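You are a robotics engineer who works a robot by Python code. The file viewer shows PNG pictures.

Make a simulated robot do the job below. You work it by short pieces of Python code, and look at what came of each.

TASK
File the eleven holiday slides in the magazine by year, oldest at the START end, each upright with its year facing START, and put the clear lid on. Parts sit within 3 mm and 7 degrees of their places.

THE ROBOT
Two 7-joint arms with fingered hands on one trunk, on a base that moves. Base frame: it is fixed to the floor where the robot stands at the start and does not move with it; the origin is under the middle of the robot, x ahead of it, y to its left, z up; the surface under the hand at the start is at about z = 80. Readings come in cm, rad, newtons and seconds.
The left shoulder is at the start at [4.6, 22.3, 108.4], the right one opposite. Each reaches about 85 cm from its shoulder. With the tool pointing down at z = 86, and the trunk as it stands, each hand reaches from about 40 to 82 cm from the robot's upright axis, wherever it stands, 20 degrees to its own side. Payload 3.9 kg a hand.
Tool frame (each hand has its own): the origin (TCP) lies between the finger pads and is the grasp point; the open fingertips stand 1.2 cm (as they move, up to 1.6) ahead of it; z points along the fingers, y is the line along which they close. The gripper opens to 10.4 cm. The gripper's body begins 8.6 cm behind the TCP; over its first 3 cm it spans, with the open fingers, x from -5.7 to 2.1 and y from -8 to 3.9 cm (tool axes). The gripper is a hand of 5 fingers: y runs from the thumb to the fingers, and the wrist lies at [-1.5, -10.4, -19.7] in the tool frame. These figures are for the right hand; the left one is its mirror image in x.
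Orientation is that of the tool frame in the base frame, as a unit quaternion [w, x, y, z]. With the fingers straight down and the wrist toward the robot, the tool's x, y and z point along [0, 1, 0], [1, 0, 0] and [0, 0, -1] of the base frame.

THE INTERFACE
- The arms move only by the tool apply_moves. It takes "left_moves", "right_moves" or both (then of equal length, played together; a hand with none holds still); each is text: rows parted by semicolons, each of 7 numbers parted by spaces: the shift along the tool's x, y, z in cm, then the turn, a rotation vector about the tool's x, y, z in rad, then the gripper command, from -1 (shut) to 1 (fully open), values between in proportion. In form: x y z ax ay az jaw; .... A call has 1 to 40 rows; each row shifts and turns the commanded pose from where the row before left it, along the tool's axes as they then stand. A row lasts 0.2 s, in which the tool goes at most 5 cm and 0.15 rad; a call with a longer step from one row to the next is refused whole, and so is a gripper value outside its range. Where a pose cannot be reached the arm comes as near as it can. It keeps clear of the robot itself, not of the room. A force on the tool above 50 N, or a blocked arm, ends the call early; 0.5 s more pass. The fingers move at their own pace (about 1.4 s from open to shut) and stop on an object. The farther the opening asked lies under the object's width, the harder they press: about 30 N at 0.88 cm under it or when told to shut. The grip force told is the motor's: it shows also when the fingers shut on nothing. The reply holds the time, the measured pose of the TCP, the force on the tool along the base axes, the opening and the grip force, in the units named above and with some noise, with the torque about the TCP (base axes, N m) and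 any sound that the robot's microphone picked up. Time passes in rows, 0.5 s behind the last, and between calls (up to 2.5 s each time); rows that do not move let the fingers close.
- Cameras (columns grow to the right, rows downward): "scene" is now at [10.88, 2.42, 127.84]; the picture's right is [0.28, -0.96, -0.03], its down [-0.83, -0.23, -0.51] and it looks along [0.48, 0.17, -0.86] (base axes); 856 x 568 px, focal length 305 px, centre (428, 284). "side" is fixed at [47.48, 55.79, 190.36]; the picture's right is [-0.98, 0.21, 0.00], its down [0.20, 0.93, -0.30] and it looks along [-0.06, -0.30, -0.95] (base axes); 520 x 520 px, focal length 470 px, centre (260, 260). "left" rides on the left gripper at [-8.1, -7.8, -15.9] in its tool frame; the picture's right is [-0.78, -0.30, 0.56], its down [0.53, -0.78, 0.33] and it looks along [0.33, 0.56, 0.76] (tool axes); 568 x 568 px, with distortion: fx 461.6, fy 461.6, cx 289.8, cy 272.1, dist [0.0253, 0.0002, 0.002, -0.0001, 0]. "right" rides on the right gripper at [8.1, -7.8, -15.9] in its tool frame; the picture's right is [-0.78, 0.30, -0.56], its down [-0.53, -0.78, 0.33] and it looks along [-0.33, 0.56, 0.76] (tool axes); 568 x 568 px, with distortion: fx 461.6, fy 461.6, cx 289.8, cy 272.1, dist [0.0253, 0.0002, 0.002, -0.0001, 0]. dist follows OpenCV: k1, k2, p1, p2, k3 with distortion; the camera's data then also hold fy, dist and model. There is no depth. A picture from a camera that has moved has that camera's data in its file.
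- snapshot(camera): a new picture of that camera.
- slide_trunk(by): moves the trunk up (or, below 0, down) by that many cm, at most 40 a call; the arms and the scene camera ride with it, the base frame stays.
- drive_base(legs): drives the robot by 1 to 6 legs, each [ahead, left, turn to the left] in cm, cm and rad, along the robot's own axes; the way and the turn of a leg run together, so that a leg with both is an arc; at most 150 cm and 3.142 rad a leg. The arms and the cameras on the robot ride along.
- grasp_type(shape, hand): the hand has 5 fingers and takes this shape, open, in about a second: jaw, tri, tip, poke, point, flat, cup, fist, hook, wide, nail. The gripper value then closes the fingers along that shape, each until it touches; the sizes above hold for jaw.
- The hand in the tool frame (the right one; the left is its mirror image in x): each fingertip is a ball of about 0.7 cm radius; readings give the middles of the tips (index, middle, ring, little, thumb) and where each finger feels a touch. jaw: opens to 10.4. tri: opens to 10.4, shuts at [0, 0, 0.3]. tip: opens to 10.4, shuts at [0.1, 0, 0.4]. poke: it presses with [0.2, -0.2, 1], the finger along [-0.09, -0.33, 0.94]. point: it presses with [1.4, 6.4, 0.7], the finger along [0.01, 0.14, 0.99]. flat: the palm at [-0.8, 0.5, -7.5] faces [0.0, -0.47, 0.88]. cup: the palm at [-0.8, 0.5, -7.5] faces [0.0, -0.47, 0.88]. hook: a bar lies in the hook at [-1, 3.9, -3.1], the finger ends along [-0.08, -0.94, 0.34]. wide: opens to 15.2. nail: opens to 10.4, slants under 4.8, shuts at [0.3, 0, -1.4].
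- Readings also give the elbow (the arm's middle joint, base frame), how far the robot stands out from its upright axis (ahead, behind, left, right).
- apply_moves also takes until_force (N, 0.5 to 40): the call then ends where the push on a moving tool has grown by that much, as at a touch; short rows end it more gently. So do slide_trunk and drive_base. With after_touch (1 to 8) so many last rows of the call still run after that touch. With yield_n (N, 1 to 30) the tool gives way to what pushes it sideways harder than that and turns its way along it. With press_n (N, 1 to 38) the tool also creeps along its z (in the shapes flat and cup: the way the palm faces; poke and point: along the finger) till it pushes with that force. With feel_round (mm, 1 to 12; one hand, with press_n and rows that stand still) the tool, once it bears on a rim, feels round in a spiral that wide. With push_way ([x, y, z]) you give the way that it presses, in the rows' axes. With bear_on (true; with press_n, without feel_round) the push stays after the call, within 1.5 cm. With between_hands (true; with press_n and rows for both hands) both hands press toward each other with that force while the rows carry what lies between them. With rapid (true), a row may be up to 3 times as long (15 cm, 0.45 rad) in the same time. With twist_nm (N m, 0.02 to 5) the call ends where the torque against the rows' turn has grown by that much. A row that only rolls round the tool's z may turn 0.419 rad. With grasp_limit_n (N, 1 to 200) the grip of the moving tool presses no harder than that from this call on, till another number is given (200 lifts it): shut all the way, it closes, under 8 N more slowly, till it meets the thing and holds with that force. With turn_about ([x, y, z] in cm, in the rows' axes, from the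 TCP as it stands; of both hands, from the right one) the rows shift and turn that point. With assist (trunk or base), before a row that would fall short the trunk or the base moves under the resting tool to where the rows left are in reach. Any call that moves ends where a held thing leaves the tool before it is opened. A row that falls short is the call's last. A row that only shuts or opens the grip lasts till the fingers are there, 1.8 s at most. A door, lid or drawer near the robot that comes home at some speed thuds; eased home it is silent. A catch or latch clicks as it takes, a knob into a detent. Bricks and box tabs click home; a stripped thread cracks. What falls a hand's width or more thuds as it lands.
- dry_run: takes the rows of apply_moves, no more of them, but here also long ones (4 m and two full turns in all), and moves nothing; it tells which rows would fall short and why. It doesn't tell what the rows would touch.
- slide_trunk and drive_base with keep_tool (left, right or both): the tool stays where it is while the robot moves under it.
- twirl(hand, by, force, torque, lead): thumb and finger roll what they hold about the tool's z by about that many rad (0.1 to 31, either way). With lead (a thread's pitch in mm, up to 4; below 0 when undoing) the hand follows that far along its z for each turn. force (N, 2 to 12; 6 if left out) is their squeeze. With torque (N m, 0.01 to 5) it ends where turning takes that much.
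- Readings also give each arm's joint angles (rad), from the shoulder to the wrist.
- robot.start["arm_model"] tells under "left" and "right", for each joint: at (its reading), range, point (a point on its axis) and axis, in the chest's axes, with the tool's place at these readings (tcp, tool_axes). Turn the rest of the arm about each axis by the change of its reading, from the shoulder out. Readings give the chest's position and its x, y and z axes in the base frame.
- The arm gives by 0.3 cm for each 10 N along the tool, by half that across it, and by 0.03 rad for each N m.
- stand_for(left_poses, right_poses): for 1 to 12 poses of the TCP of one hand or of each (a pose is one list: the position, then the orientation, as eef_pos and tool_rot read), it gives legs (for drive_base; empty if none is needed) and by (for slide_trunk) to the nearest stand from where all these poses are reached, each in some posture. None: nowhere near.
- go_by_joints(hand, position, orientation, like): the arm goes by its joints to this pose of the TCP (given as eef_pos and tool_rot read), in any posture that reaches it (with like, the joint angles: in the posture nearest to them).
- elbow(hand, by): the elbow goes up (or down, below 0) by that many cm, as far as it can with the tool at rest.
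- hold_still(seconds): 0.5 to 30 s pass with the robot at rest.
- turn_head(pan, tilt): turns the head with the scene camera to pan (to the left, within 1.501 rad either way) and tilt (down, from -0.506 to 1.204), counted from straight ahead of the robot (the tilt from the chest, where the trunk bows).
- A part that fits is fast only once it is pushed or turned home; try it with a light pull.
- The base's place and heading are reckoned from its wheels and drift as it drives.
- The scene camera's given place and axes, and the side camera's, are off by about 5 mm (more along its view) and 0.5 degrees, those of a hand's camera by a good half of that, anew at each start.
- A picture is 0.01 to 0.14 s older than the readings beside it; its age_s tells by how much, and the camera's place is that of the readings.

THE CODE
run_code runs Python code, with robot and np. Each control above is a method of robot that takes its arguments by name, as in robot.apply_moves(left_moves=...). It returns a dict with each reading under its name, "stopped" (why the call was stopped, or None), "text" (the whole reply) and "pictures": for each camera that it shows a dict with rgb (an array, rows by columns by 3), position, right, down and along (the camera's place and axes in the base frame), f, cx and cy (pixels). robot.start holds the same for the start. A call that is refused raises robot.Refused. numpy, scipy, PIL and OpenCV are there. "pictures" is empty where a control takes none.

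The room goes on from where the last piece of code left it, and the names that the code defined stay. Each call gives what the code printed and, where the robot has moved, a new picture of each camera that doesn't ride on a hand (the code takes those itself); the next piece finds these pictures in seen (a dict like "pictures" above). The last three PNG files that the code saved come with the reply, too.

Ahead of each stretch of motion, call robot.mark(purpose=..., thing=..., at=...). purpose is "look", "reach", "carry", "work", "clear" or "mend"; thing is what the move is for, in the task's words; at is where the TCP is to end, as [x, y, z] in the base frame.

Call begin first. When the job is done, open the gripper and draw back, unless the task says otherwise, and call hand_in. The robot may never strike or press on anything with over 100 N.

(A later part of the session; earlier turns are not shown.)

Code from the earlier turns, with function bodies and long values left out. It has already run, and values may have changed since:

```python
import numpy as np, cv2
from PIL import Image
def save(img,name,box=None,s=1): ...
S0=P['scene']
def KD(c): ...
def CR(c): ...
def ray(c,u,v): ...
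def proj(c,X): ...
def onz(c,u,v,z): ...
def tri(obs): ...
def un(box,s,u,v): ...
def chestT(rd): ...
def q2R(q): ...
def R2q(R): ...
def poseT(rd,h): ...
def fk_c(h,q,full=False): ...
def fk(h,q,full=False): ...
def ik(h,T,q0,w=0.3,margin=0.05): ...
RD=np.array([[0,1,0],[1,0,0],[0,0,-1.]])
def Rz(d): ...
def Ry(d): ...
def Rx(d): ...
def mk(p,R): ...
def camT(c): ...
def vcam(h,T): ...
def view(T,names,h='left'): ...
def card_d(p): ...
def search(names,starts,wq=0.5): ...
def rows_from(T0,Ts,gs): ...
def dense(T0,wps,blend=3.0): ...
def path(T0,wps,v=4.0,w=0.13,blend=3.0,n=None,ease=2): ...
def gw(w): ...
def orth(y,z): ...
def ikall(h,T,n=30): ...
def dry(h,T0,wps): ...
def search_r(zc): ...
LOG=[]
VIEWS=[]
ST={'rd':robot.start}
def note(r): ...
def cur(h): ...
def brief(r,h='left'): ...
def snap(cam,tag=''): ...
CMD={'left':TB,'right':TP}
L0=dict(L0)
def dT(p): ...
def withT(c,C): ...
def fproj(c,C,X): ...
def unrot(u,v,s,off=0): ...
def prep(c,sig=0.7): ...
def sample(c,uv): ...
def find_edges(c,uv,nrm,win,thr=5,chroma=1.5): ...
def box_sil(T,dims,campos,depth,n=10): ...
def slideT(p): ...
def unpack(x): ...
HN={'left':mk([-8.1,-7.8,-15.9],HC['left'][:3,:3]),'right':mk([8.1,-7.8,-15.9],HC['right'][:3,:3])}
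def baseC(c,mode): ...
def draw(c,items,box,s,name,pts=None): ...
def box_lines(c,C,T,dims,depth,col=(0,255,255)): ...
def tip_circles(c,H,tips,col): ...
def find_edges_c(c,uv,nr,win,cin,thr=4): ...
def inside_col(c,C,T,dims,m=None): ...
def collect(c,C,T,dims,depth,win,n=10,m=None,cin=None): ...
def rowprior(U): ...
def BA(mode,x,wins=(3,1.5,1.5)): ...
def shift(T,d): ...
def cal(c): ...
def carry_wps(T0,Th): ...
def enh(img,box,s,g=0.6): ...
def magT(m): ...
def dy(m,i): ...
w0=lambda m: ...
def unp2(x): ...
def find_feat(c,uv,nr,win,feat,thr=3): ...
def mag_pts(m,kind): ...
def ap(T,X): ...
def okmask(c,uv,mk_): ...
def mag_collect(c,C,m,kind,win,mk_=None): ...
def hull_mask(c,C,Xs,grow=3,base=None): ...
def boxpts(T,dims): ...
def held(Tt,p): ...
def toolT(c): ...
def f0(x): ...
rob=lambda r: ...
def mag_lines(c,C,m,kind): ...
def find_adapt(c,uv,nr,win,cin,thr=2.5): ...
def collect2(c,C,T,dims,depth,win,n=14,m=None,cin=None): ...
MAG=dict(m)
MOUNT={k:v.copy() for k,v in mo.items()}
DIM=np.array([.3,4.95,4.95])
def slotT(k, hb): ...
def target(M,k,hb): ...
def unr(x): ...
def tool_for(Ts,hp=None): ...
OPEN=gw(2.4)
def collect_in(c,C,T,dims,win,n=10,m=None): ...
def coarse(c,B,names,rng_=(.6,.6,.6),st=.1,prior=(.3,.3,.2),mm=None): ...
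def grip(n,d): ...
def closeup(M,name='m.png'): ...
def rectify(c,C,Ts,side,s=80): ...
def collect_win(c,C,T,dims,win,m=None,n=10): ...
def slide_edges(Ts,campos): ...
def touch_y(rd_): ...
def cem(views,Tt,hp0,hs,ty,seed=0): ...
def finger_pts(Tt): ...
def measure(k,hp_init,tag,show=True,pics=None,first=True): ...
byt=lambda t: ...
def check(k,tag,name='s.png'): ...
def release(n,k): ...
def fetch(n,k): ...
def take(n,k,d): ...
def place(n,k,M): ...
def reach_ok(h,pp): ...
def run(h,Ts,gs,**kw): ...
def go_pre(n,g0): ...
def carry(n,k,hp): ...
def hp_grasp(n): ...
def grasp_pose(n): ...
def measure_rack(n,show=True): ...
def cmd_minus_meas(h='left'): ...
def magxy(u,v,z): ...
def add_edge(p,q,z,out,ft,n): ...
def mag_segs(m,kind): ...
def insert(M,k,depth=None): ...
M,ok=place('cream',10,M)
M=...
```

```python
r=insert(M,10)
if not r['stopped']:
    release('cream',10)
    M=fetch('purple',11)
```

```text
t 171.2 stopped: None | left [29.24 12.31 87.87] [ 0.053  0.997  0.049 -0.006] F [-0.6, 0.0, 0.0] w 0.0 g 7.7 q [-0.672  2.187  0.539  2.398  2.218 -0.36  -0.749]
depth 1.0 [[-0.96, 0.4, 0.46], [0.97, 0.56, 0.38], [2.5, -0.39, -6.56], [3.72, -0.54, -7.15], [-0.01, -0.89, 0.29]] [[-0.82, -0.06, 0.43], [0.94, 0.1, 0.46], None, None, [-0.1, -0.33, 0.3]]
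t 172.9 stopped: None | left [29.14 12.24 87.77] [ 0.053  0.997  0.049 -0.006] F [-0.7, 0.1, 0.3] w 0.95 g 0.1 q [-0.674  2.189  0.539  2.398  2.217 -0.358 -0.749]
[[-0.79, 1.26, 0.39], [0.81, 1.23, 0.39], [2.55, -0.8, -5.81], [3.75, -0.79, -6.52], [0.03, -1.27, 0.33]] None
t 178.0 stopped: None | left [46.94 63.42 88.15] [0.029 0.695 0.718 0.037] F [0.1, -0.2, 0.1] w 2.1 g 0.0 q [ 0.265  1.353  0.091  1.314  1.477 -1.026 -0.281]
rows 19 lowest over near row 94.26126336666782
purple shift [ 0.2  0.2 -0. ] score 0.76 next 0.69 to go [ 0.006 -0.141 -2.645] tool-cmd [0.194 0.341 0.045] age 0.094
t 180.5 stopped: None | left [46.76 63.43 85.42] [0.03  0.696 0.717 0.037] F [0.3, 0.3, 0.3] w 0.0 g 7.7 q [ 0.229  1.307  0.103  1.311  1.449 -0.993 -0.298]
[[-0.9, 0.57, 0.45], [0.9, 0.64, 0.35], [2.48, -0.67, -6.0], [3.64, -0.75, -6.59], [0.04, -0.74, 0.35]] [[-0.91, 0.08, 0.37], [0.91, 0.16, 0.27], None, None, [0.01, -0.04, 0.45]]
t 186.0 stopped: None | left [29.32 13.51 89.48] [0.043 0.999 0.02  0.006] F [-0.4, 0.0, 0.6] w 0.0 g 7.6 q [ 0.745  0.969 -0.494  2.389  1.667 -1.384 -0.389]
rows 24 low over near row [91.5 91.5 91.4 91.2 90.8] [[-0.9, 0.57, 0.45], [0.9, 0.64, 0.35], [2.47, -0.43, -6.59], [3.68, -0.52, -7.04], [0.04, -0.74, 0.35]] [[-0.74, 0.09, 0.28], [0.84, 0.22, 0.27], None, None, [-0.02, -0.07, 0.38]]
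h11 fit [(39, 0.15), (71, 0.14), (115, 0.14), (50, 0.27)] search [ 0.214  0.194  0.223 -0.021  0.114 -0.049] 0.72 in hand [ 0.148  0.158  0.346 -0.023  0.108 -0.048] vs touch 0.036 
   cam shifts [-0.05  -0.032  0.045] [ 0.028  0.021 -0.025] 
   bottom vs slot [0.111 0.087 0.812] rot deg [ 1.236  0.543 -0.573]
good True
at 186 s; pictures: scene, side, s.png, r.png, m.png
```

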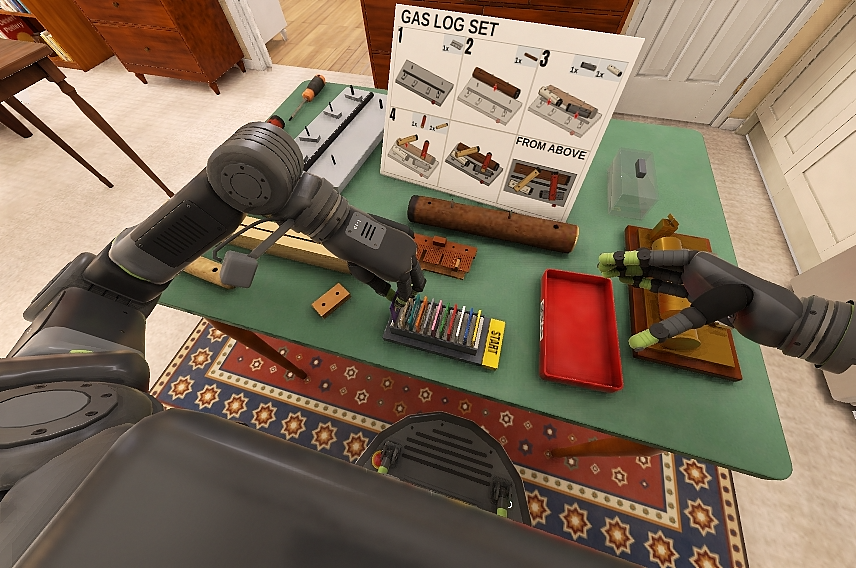

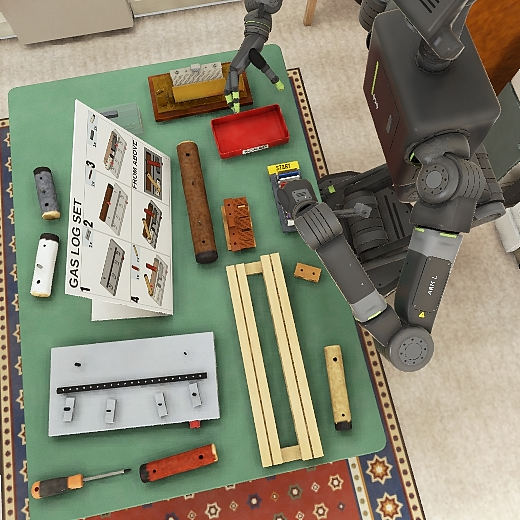

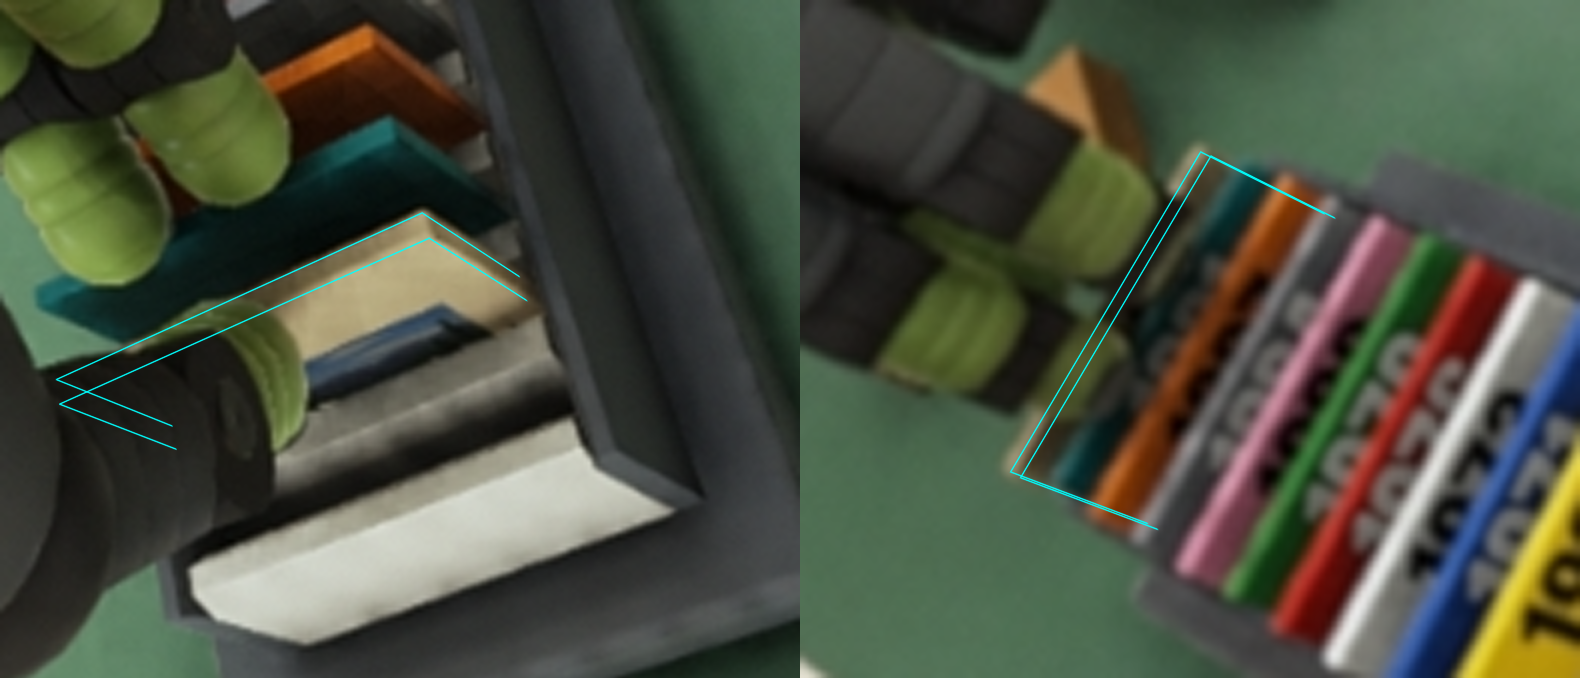

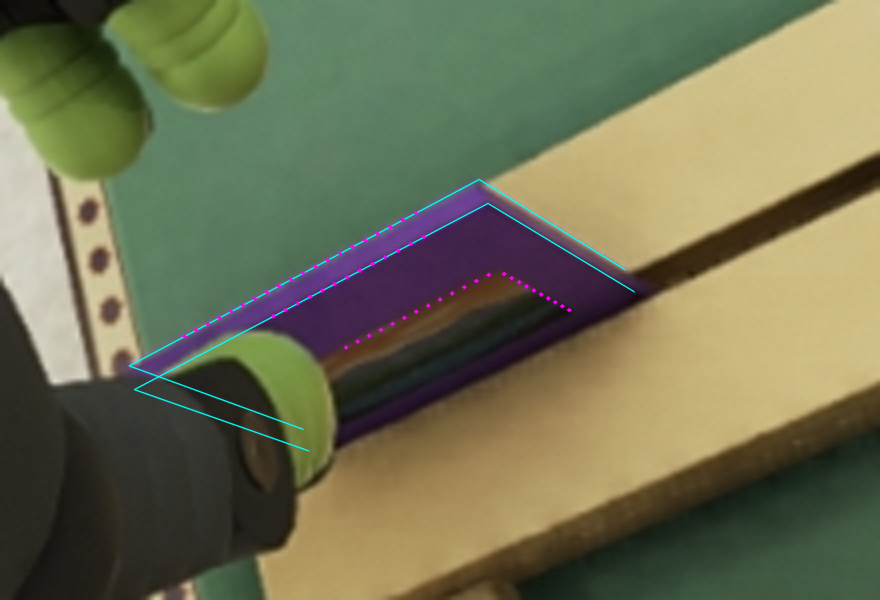

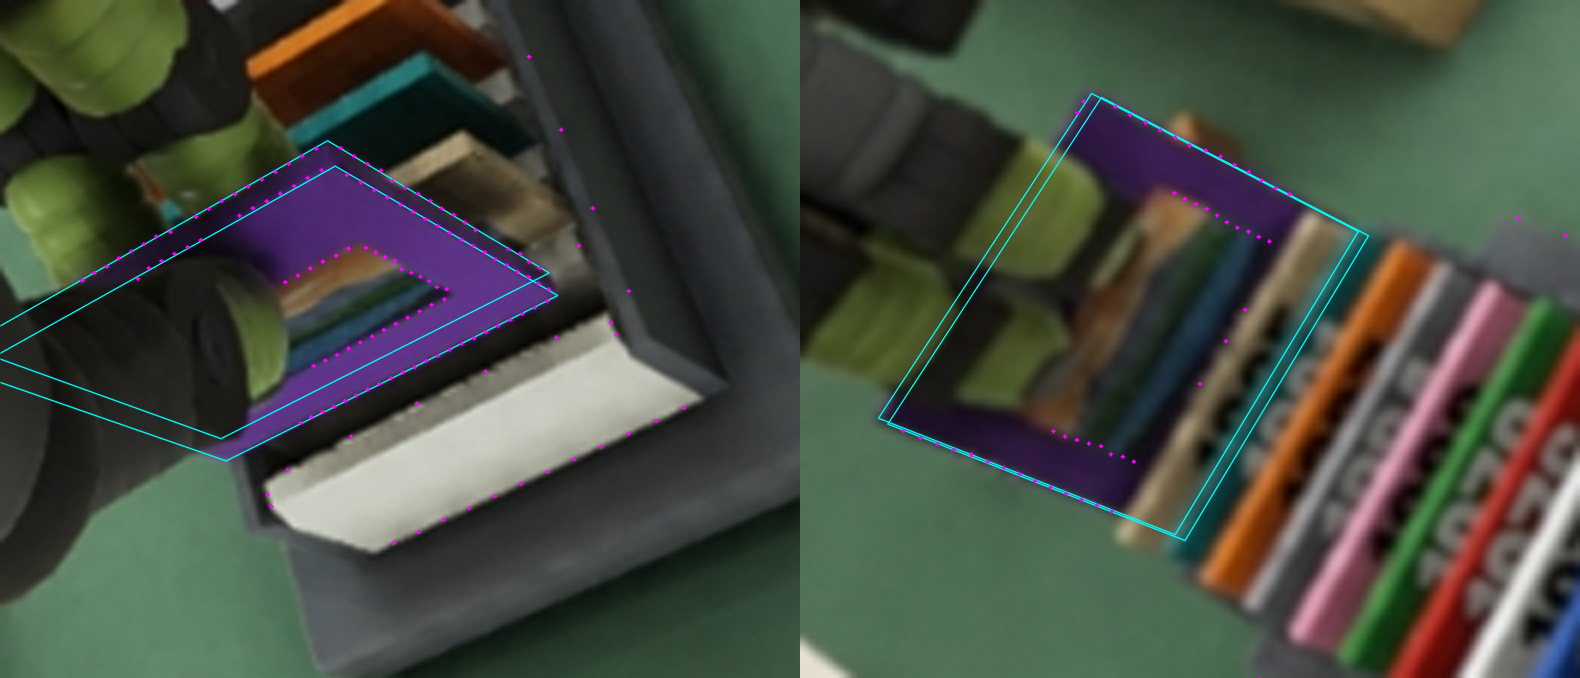

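```python
print([l_['left_elbow'] for l_ in LOG[-4:]],ST['rd']['left_wrist_force'])
q=np.array(ST['rd']['left_joint angles']);print(fk('left',q,True)[1]);q2,e=ik('left',target(M,11,-.9),q);print(q2,fk('left',q2,True)[1][3])
print(onz(cal(S0),152,248,82),onz(cal(S0),238,280,82))
```

```text
[[20.22, 48.5, 121.24], [7.38, 54.18, 101.92], [7.52, 54.0, 100.34], [17.29, 48.78, 93.73]] [-0.4, 0.0, 0.6]
[[  3.296  15.446 108.539]
 [  3.298  22.396 108.531]
 [  6.587  30.494 104.041]
 [ 16.143  48.857  93.956]
 [ 21.834  41.994  98.221]
 [ 30.042  25.855 107.956]
 [ 30.222  22.171 103.87 ]]
[ 0.674  0.987 -0.488  2.396  1.63  -1.326 -0.424] [14.82  49.205 93.493]
[30.2   64.585 82.   ] [28.327 44.161 82.   ]
at 186 s; pictures: none, as the robot has not moved
```

```python
assert reach_ok('left',[target(M,11,.25),target(M,11,-1)])
M,ok=place('purple',11,M);print(ok,ST['rd']['left_elbow'])
```

```text
t 187.0 stopped: None | left [29.17 13.7  88.89] [0.052 0.998 0.025 0.01 ] F [-1.2, -0.3, 0.5] w 0.0 g 8.1 q [ 0.7    0.988 -0.48   2.4    1.653 -1.346 -0.407]
h11_0 fit [(34, 0.08), (71, 0.13), (118, 0.19), (43, 0.3)] search [ 0.152  0.172  0.335 -0.022  0.11  -0.042] 0.78 in hand [ 0.146  0.165  0.349 -0.023  0.107 -0.048] vs touch 0.047 
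   cam shifts [ 0.107  0.033 -0.018] [ 0.003  0.03  -0.   ] 
   bottom vs slot [0.01  0.034 0.297] rot deg [0.141 0.176 0.084]
t 188.5 stopped: None | left [29.02 13.52 87.79] [0.056 0.998 0.024 0.012] F [0.8, 0.4, -0.1] w 0.0 g 8.5 q [ 0.654  0.998 -0.48   2.4    1.632 -1.314 -0.44 ]
depth 0.79 [[-0.9, 0.57, 0.45], [0.9, 0.64, 0.35], [2.47, -0.43, -6.59], [3.68, -0.52, -7.04], [0.04, -0.74, 0.35]] [[-0.87, 0.13, 0.33], [0.87, 0.12, 0.26], None, None, [-0.06, -0.08, 0.37]]
t 190.0 stopped: None | left [29.02 13.52 87.8 ] [0.056 0.998 0.024 0.012] F [-0.3, -0.9, -0.4] w 0.69 g 0.0 q [ 0.654  0.998 -0.48   2.4    1.632 -1.314 -0.44 ]
[[-0.86, 1.05, 0.38], [0.93, 1.19, 0.42], [2.44, -0.76, -5.59], [3.7, -0.81, -6.43], [0.05, -1.11, 0.25]] None
True [15.48, 49.14, 93.63]
at 190 s; pictures: scene, side, m.png, s.png
```

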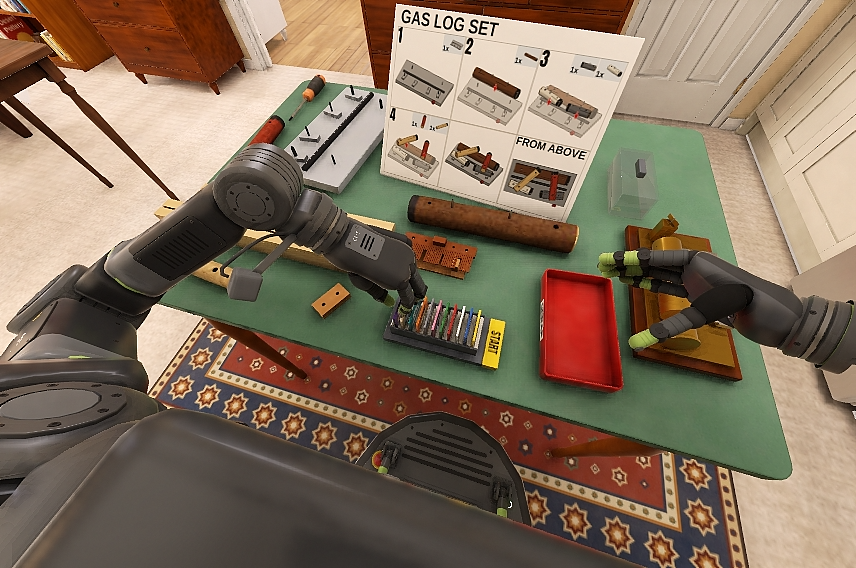

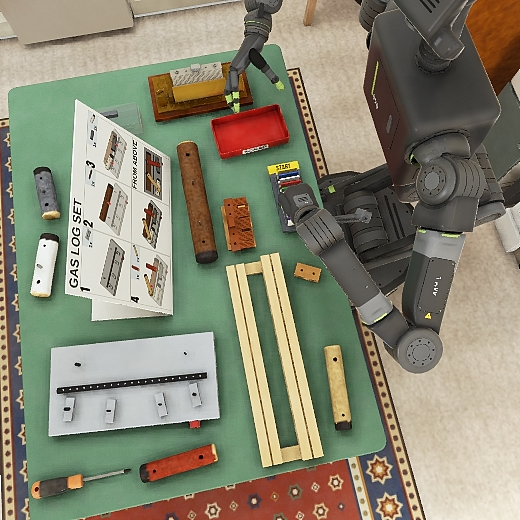

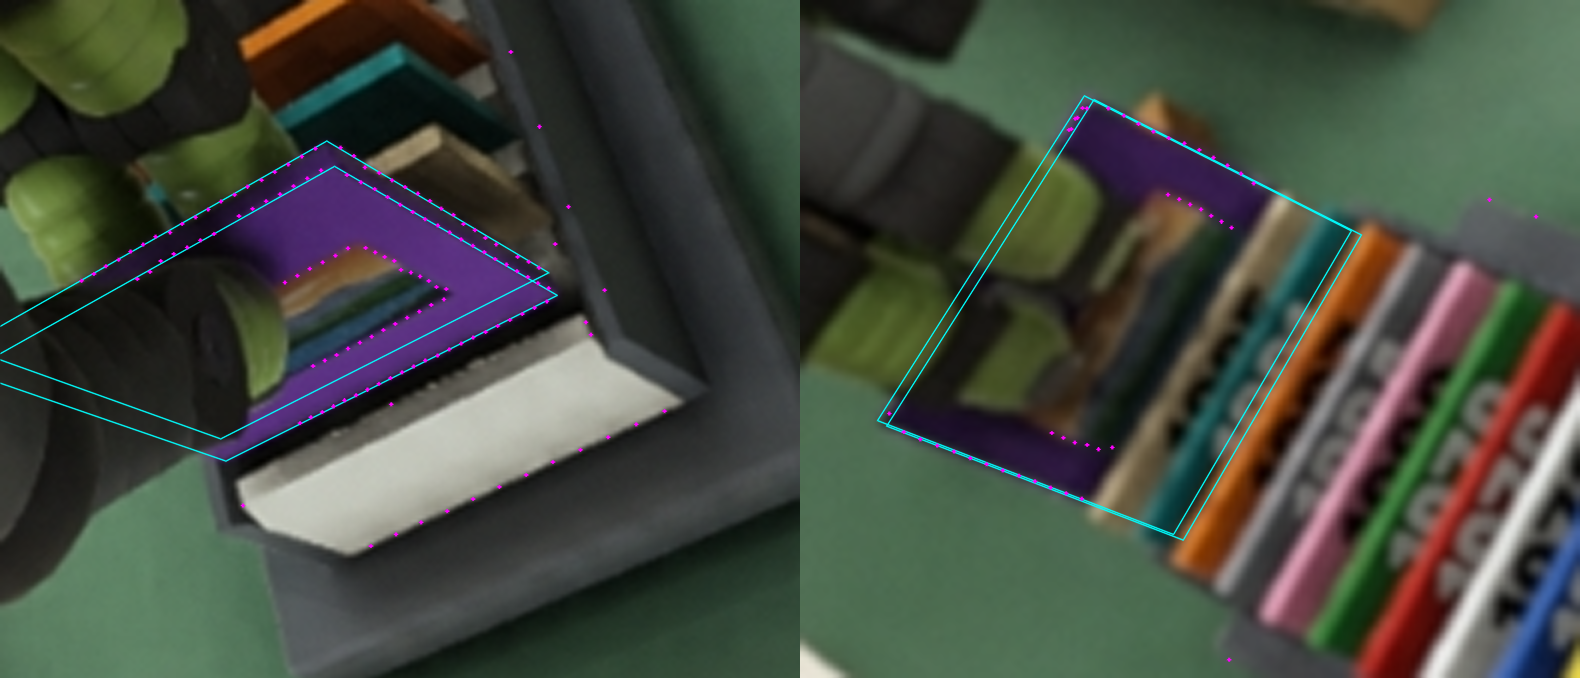

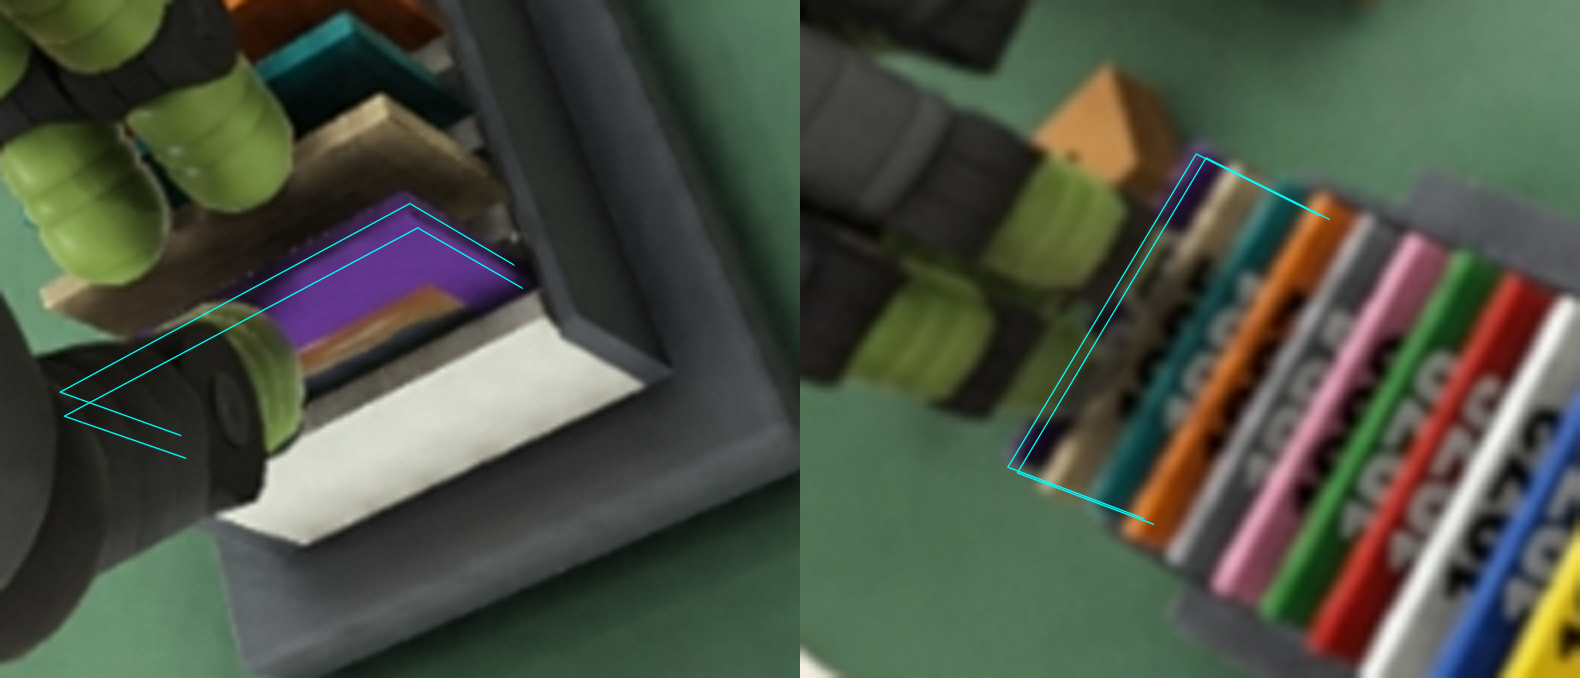

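```python
def cal(c): return withT(c,camT(c)@dT(MOUNT[c['cam']]))
Sx=[snap('scene') for i in range(4)];Sa=dict(Sx[0]);Sa['rgb']=np.mean([s['rgb'] for s in Sx],0).astype(np.uint8);Sa.pop('lab',None)
Dx=[robot.snapshot(camera='side')['pictures']['side'] for i in range(4)];Da=dict(Dx[0]);Da['rgb']=np.mean([s['rgb'] for s in Dx],0).astype(np.uint8)
save(Sa['rgb'],'a.png',(595,135,675,230),12);save(Da['rgb'],'b.png',(85,90,165,150),12)
lb6=((560,120),6);c=cal(S0)
for nm,p in (('bNL',(299,557)),('bNR',(498,593)),('bFL',(297,287))): print(nm,onz(c,*un(*lb6,*p),80))
for z in (85.5,86,86.5): print(z,[onz(c,*un(*lb6,*p),z)[:2].round(1).tolist() for p in ((385,437),(608,470),(378,157),(571,186))])
for z in (87.5,88): print(z,[onz(c,*un(*lb6,*p),z)[:2].round(1).tolist() for p in ((497,306),(531,311),(488,222),(523,226))])
print([onz(c,*un(*lb6,*p),86)[:2].round(1).tolist() for p in ((476,338),(510,342))])
```

```text
bNL [ 63.695 -19.729  80.   ]
bNR [ 63.679 -26.088  80.   ]
bFL [ 78.015 -19.786  80.   ]
85.5 [[63.6, -19.8], [63.8, -26.3], [78.1, -20.0], [78.0, -26.3]]
86 [[62.9, -19.5], [63.1, -26.0], [77.3, -19.7], [77.2, -26.0]]
86.5 [[62.3, -19.2], [62.5, -25.6], [76.5, -19.4], [76.4, -25.6]]
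87.5 [[68.0, -22.2], [68.0, -23.2], [72.2, -22.2], [72.3, -23.3]]
88 [[67.3, -21.9], [67.3, -22.9], [71.5, -21.9], [71.5, -23.0]]
[[68.4, -22.4], [68.5, -23.5]]
at 190 s; pictures: a.png, b.png
```

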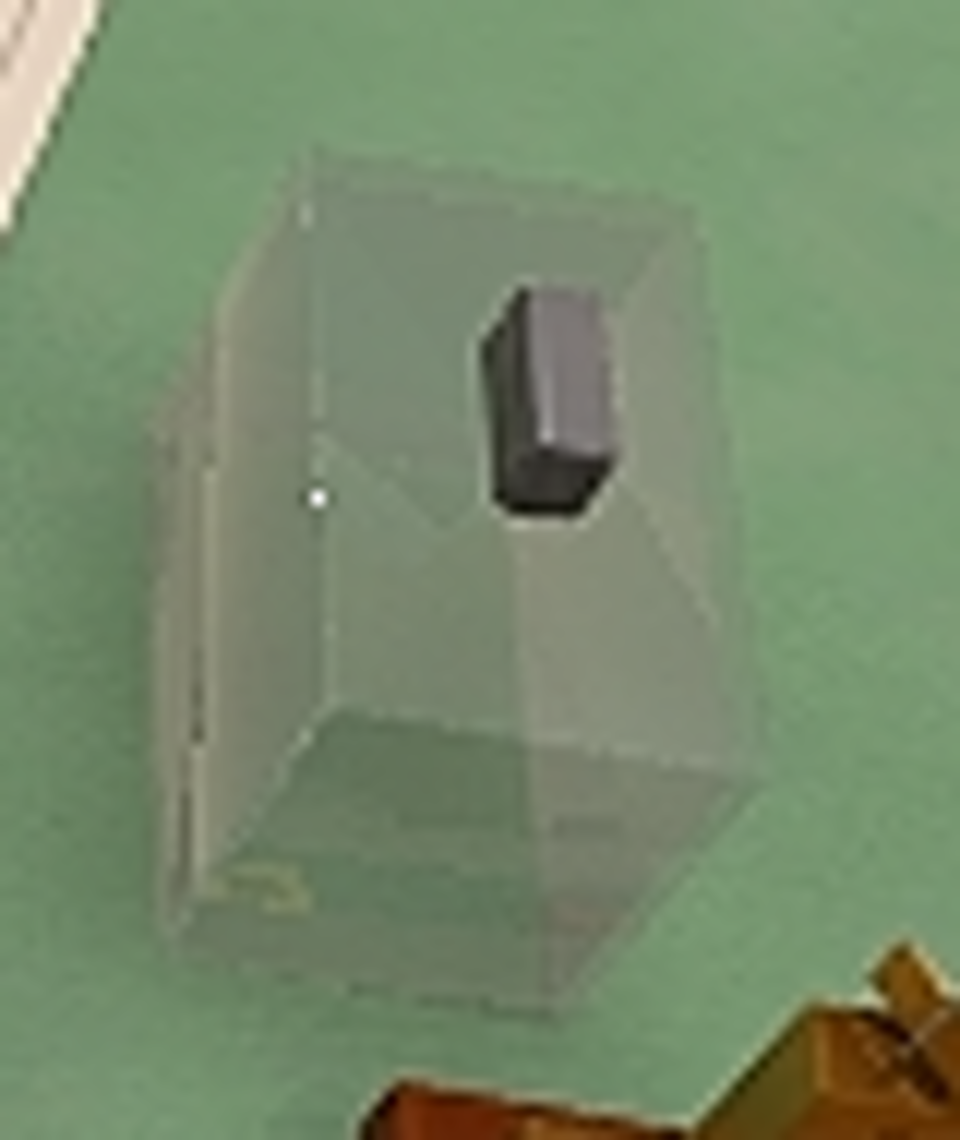

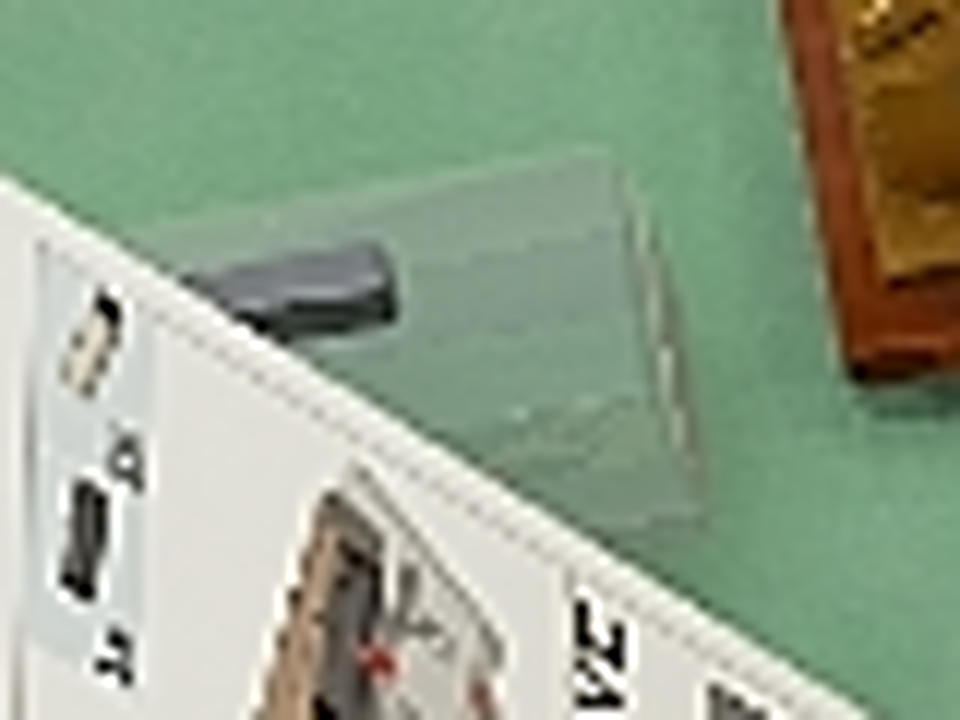

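```python
print(cmd_minus_meas('right'),cmd_minus_meas('left'))
dm_=cmd_minus_meas('right')[1];CMD['right']=shift(CMD['right'],dm_)
LID0=np.array([70.85,-23.05,80.])
Tpre=mk([70.8,-23.05,90.0],RD)
pR=path(CMD['right'],[mk([50,-21,99],Rx(22)@RD),mk([69,-23.05,96],RD),Tpre],blend=[10,4],v=4,w=.13,ease=3)
print(len(pR),reach_ok('right',pR))
cardE=np.linspace([57.3,-10.7,80],[72.4,-12.5,107.2],40);cardE=np.vstack([cardE+[0.134*a,a,0] for a in (0,3,6,10)])
print([round(float(np.linalg.norm(cardE-(T@HN['right'])[:3,3],axis=1).min()),1) for T in pR+[shift(Tpre,[0,0,-3.3])]])
for yaw in (86,90,94,-86,-90,-94):
    Tg=shift(Tpre,[0,0,-3.2]);Th=mk([29.4,7.55,94.2],Rz(yaw)@RD)
    w=[Tpre,Tg,shift(Tg,[0,0,11]),mk([54,-20,99],Rz(yaw*.15)@RD),mk([40,-5,98.5],Rz(yaw*.65)@RD),shift(Th,[0,0,3]),Th,shift(Th,[0,0,-6.2])]
    print(yaw,dry('right',CMD['right'],[mk([50,-21,99],Rx(22)@RD)]+w))
T0=CMD['left'];TLW=mk([36.5,21.5,93.5],Rx(-13)@T0[:3,:3])
pL=path(T0,[shift(T0,[0,.5,4]),TLW],blend=2.5,ease=2);print(len(pL),reach_ok('left',pL))
q=np.array(ST['rd']['left_joint angles'])
for T in pL: q,e=ik('left',T,q)
print(q,fk('left',q,True)[1][3])
c=withT(L0,TLW@HN['left']);lidc=np.array([[x,y,z] for x in (26.2,32.6) for y in (.3,14.8) for z in (81.4,92.5)]);print(c['position'],proj(c,lidc).round().tolist())
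```

```text
(array([ 0.043, -0.079, -0.075]), array([-0.032, -0.147, -0.226])) (array([0.052, 0.027, 0.004]), array([-0.066,  0.048, -0.062]))
15 True
[40.9, 40.3, 39.5, 38.2, 36.6, 34.6, 31.9, 28.4, 24.7, 20.8, 16.8, 12.6, 10.1, 8.7, 8.1, 6.7]
86 every row is in reach
90 every row is in reach
94 every row is in reach
-86 right hand would fall short: row 9 (row 9: the arm would meet the robot's body; short by 0.4 cm and 0.0 rad; the last pose is in reach with the trunk moved by -5.0 cm; with assist the robot looks for a place from which the rows are in reach)
-90 right hand would fall short: row 9 (row 9: the arm would meet the robot's body; short by 0.9 cm and 0.0 rad; the last pose is in reach with the trunk moved by -5.0 cm; with assist the robot looks for a place from which the rows are in reach)
-94 right hand would fall short: row 9 (row 9: the arm would meet the robot's body; short by 1.3 cm and 0.0 rad; the last pose is in reach with the trunk moved by -5.0 cm; with assist the robot looks for a place from which the rows are in reach)
6 True
[ 0.618  1.042 -0.205  2.013  2.029 -1.414 -0.824] [13.186 50.471 94.687]
[ 27.644  33.697 105.831] [[471.0, 168.0], [402.0, 56.0], [560.0, 288.0], [479.0, 152.0], [402.0, 211.0], [327.0, 116.0], [457.0, 338.0], [360.0, 229.0]]
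at 190 s; pictures: scene, side
```

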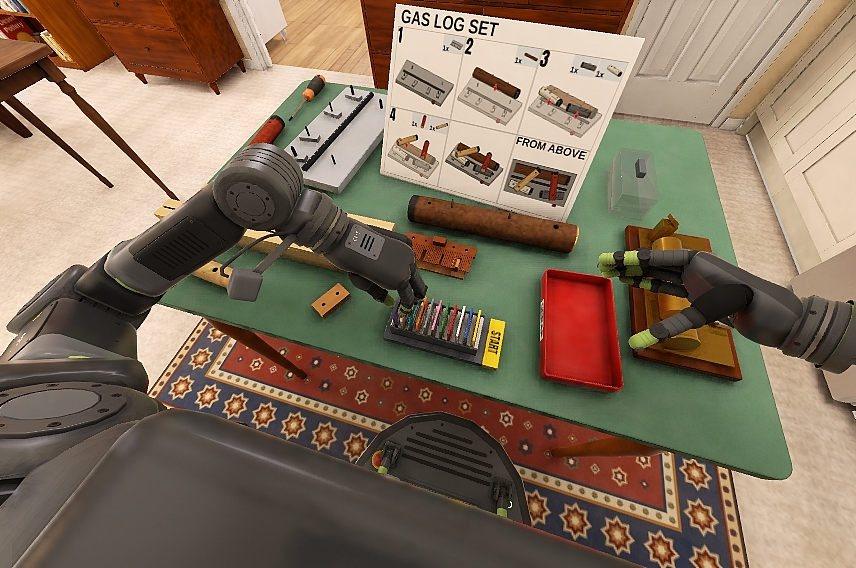

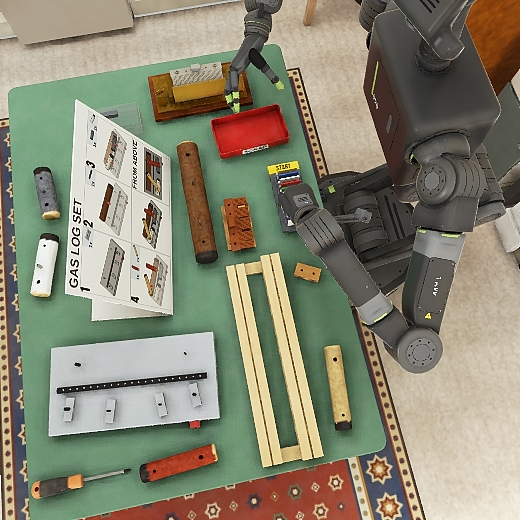

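```python
T0=CMD['left'];TLW=mk([36,22.5,93.5],Rz(-6)@Rx(-12)@T0[:3,:3])
pL=path(T0,[shift(T0,[0,.4,4]),TLW],blend=2.5,ease=2)
c=withT(L0,TLW@HN['left']);print(c['position'],proj(c,lidc).round().tolist())
assert reach_ok('left',pL)
robot.mark(purpose='clear',thing='slide 1998 (purple)',at=[36,22.5,93.5])
r=run('left',pL,np.interp(np.arange(len(pL)),[1,len(pL)-1],[gw(.9),OPEN]));brief(r);print(r['left_elbow'])
def snapavg(cam,tag,n=4):
    cs=[robot.snapshot(camera=cam)['pictures'][cam] for i in range(n)];c=dict(cs[0]);c['rgb']=np.round(np.mean([a['rgb'] for a in cs],0)).astype(np.uint8);c.update(cam=cam,tag=tag,rd=LOG[-1]);VIEWS.append(c);return c
LW=snapavg('left','watch');RW=snapavg('right','watch')
def tops(c): return sum([box_lines(c,camT(c)@dT(MOUNT[c['cam']]),magT(MAG)@slotT(k,-MAG['dep']),DIM,0.01) for k in range(1,12)],[])
a=draw(LW,[],(320,110,568,360),4,None);b=draw(LW,tops(LW),(320,110,568,360),4,None);Image.fromarray(np.hstack([a,b])).save('a.png')
a=draw(RW,[],(50,320,280,510),4,None);b=draw(RW,tops(RW),(50,320,280,510),4,None);Image.fromarray(np.hstack([a,b])).save('b.png')
```

```text
[ 28.445  35.34  106.042] [[429.0, 172.0], [360.0, 71.0], [519.0, 273.0], [437.0, 148.0], [369.0, 217.0], [293.0, 129.0], [431.0, 328.0], [334.0, 226.0]]
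t 191.7 stopped: None | left [35.72 22.55 93.54] [ 0.158  0.987 -0.026  0.004] F [-0.7, -0.1, -0.2] w 2.11 g 0.1 q [ 0.658  1.061 -0.25   1.969  2.087 -1.487 -0.927]
[14.57, 50.73, 95.39]
at 192 s; pictures: scene, side, a.png, b.png
```

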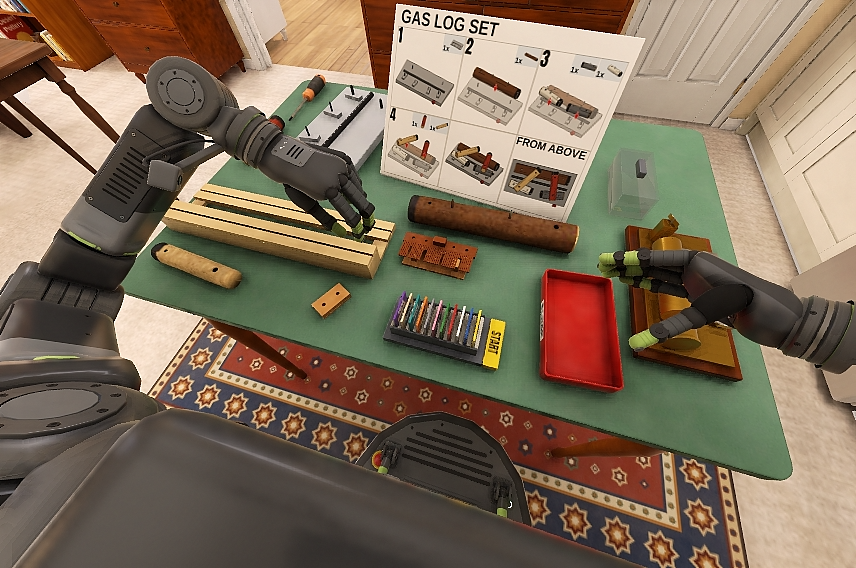

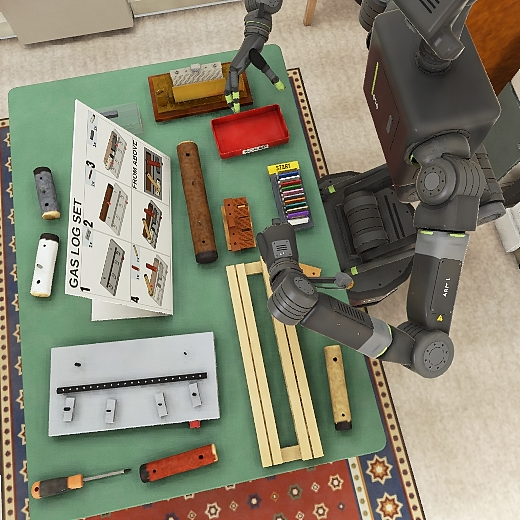

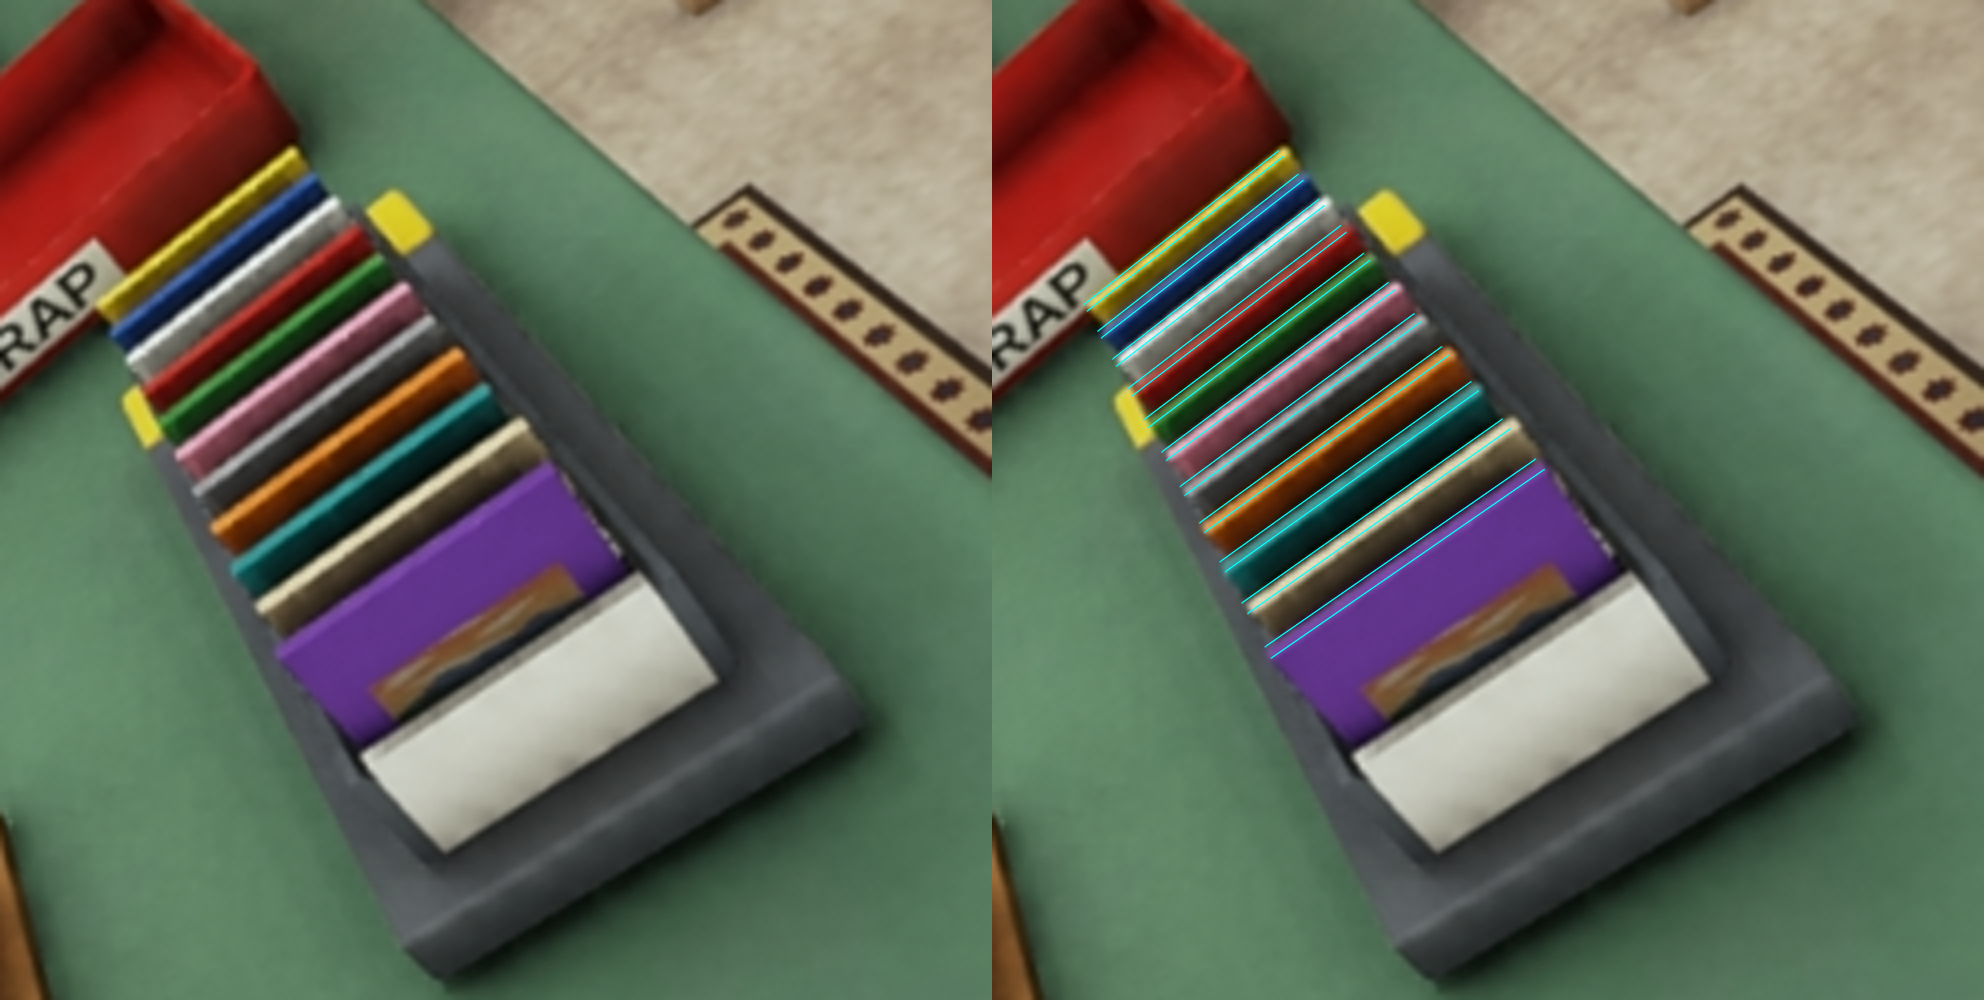

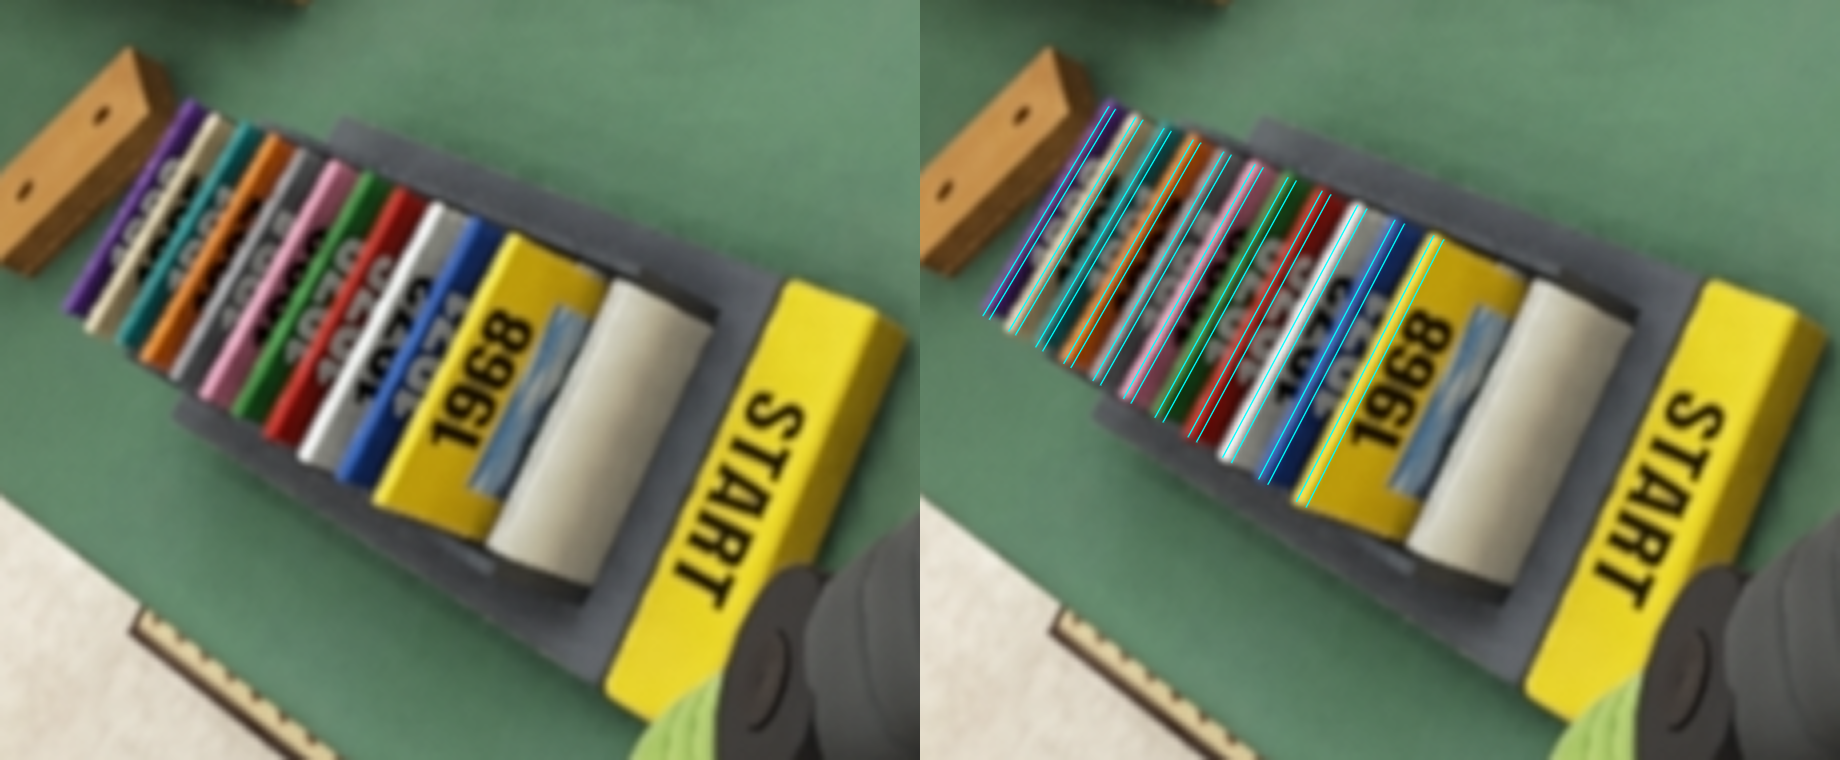

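```python
robot.mark(purpose='reach',thing='clear lid',at=[70.8,-23.05,86.8])
r=note(robot.grasp_type(shape='tip',hand='right'));print(r['right_fingertips'])
assert reach_ok('right',pR)
r=run('right',pR+[pR[-1]],np.interp(np.arange(len(pR)+1),[2,10],[1,gw(6.4)]));brief(r,'right');print(r['right_fingertips'],r['right_elbow'])
RL=snapavg('right','prelid');C=camT(RL)@dT(MOUNT['right'])
LD=np.array([14.45,6.45,5.45]);KD_=np.array([4.2,1.1,1.6])
def wire(c,C,T,d,z0=0,col=(0,255,255)):
    a,b,h=d[0]/2,d[1]/2,d[2];ring=lambda z:np.array([[-a,-b,z],[a,-b,z],[a,b,z],[-a,b,z],[-a,-b,z]])
    out=[ring(z0),ring(z0+h)]+[np.array([[sx*a,sy*b,z0],[sx*a,sy*b,z0+h]]) for sx in (1,-1) for sy in (1,-1)]
    return [(fproj(c,C,ap(T,np.vstack([np.linspace(p,q,6) for p,q in zip(o[:-1],o[1:])]))),col) for o in out]
TLid=mk(LID0,np.eye(3))
it=wire(RL,C,TLid,LD)+wire(RL,C,TLid,KD_,LD[2],(255,0,0))+tip_circles(RL,HN['right']@dT(MOUNT['right']),[r['right_fingertips'][0],r['right_fingertips'][4]],(255,255,0))
draw(RL,it,(60,180,420,568),3.4,'a.png');save(RL['rgb'],'b.png',(60,180,420,568),3.4)
```

```text
[[0.11, 5.78, 0.29], [-0.94, -0.31, -4.46], [-2.51, -0.66, -5.21], [-3.69, -0.91, -5.71], [0.06, -5.88, 0.2]]
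t 196.1 stopped: None | right [ 70.58 -23.02  90.1 ] [0.004 0.707 0.707 0.   ] F [0.2, 0.6, -0.4] w 6.14 g 0.1 q [ 1.806  0.531 -1.773  1.045 -1.778  0.946 -2.513]
[[0.01, 3.93, 0.39], [-0.89, -0.41, -4.7], [-2.47, -0.72, -5.48], [-3.6, -0.86, -6.17], [0.06, -3.9, 0.23]] [33.76, -37.18, 111.11]
at 196 s; pictures: scene, side, a.png, b.png
```

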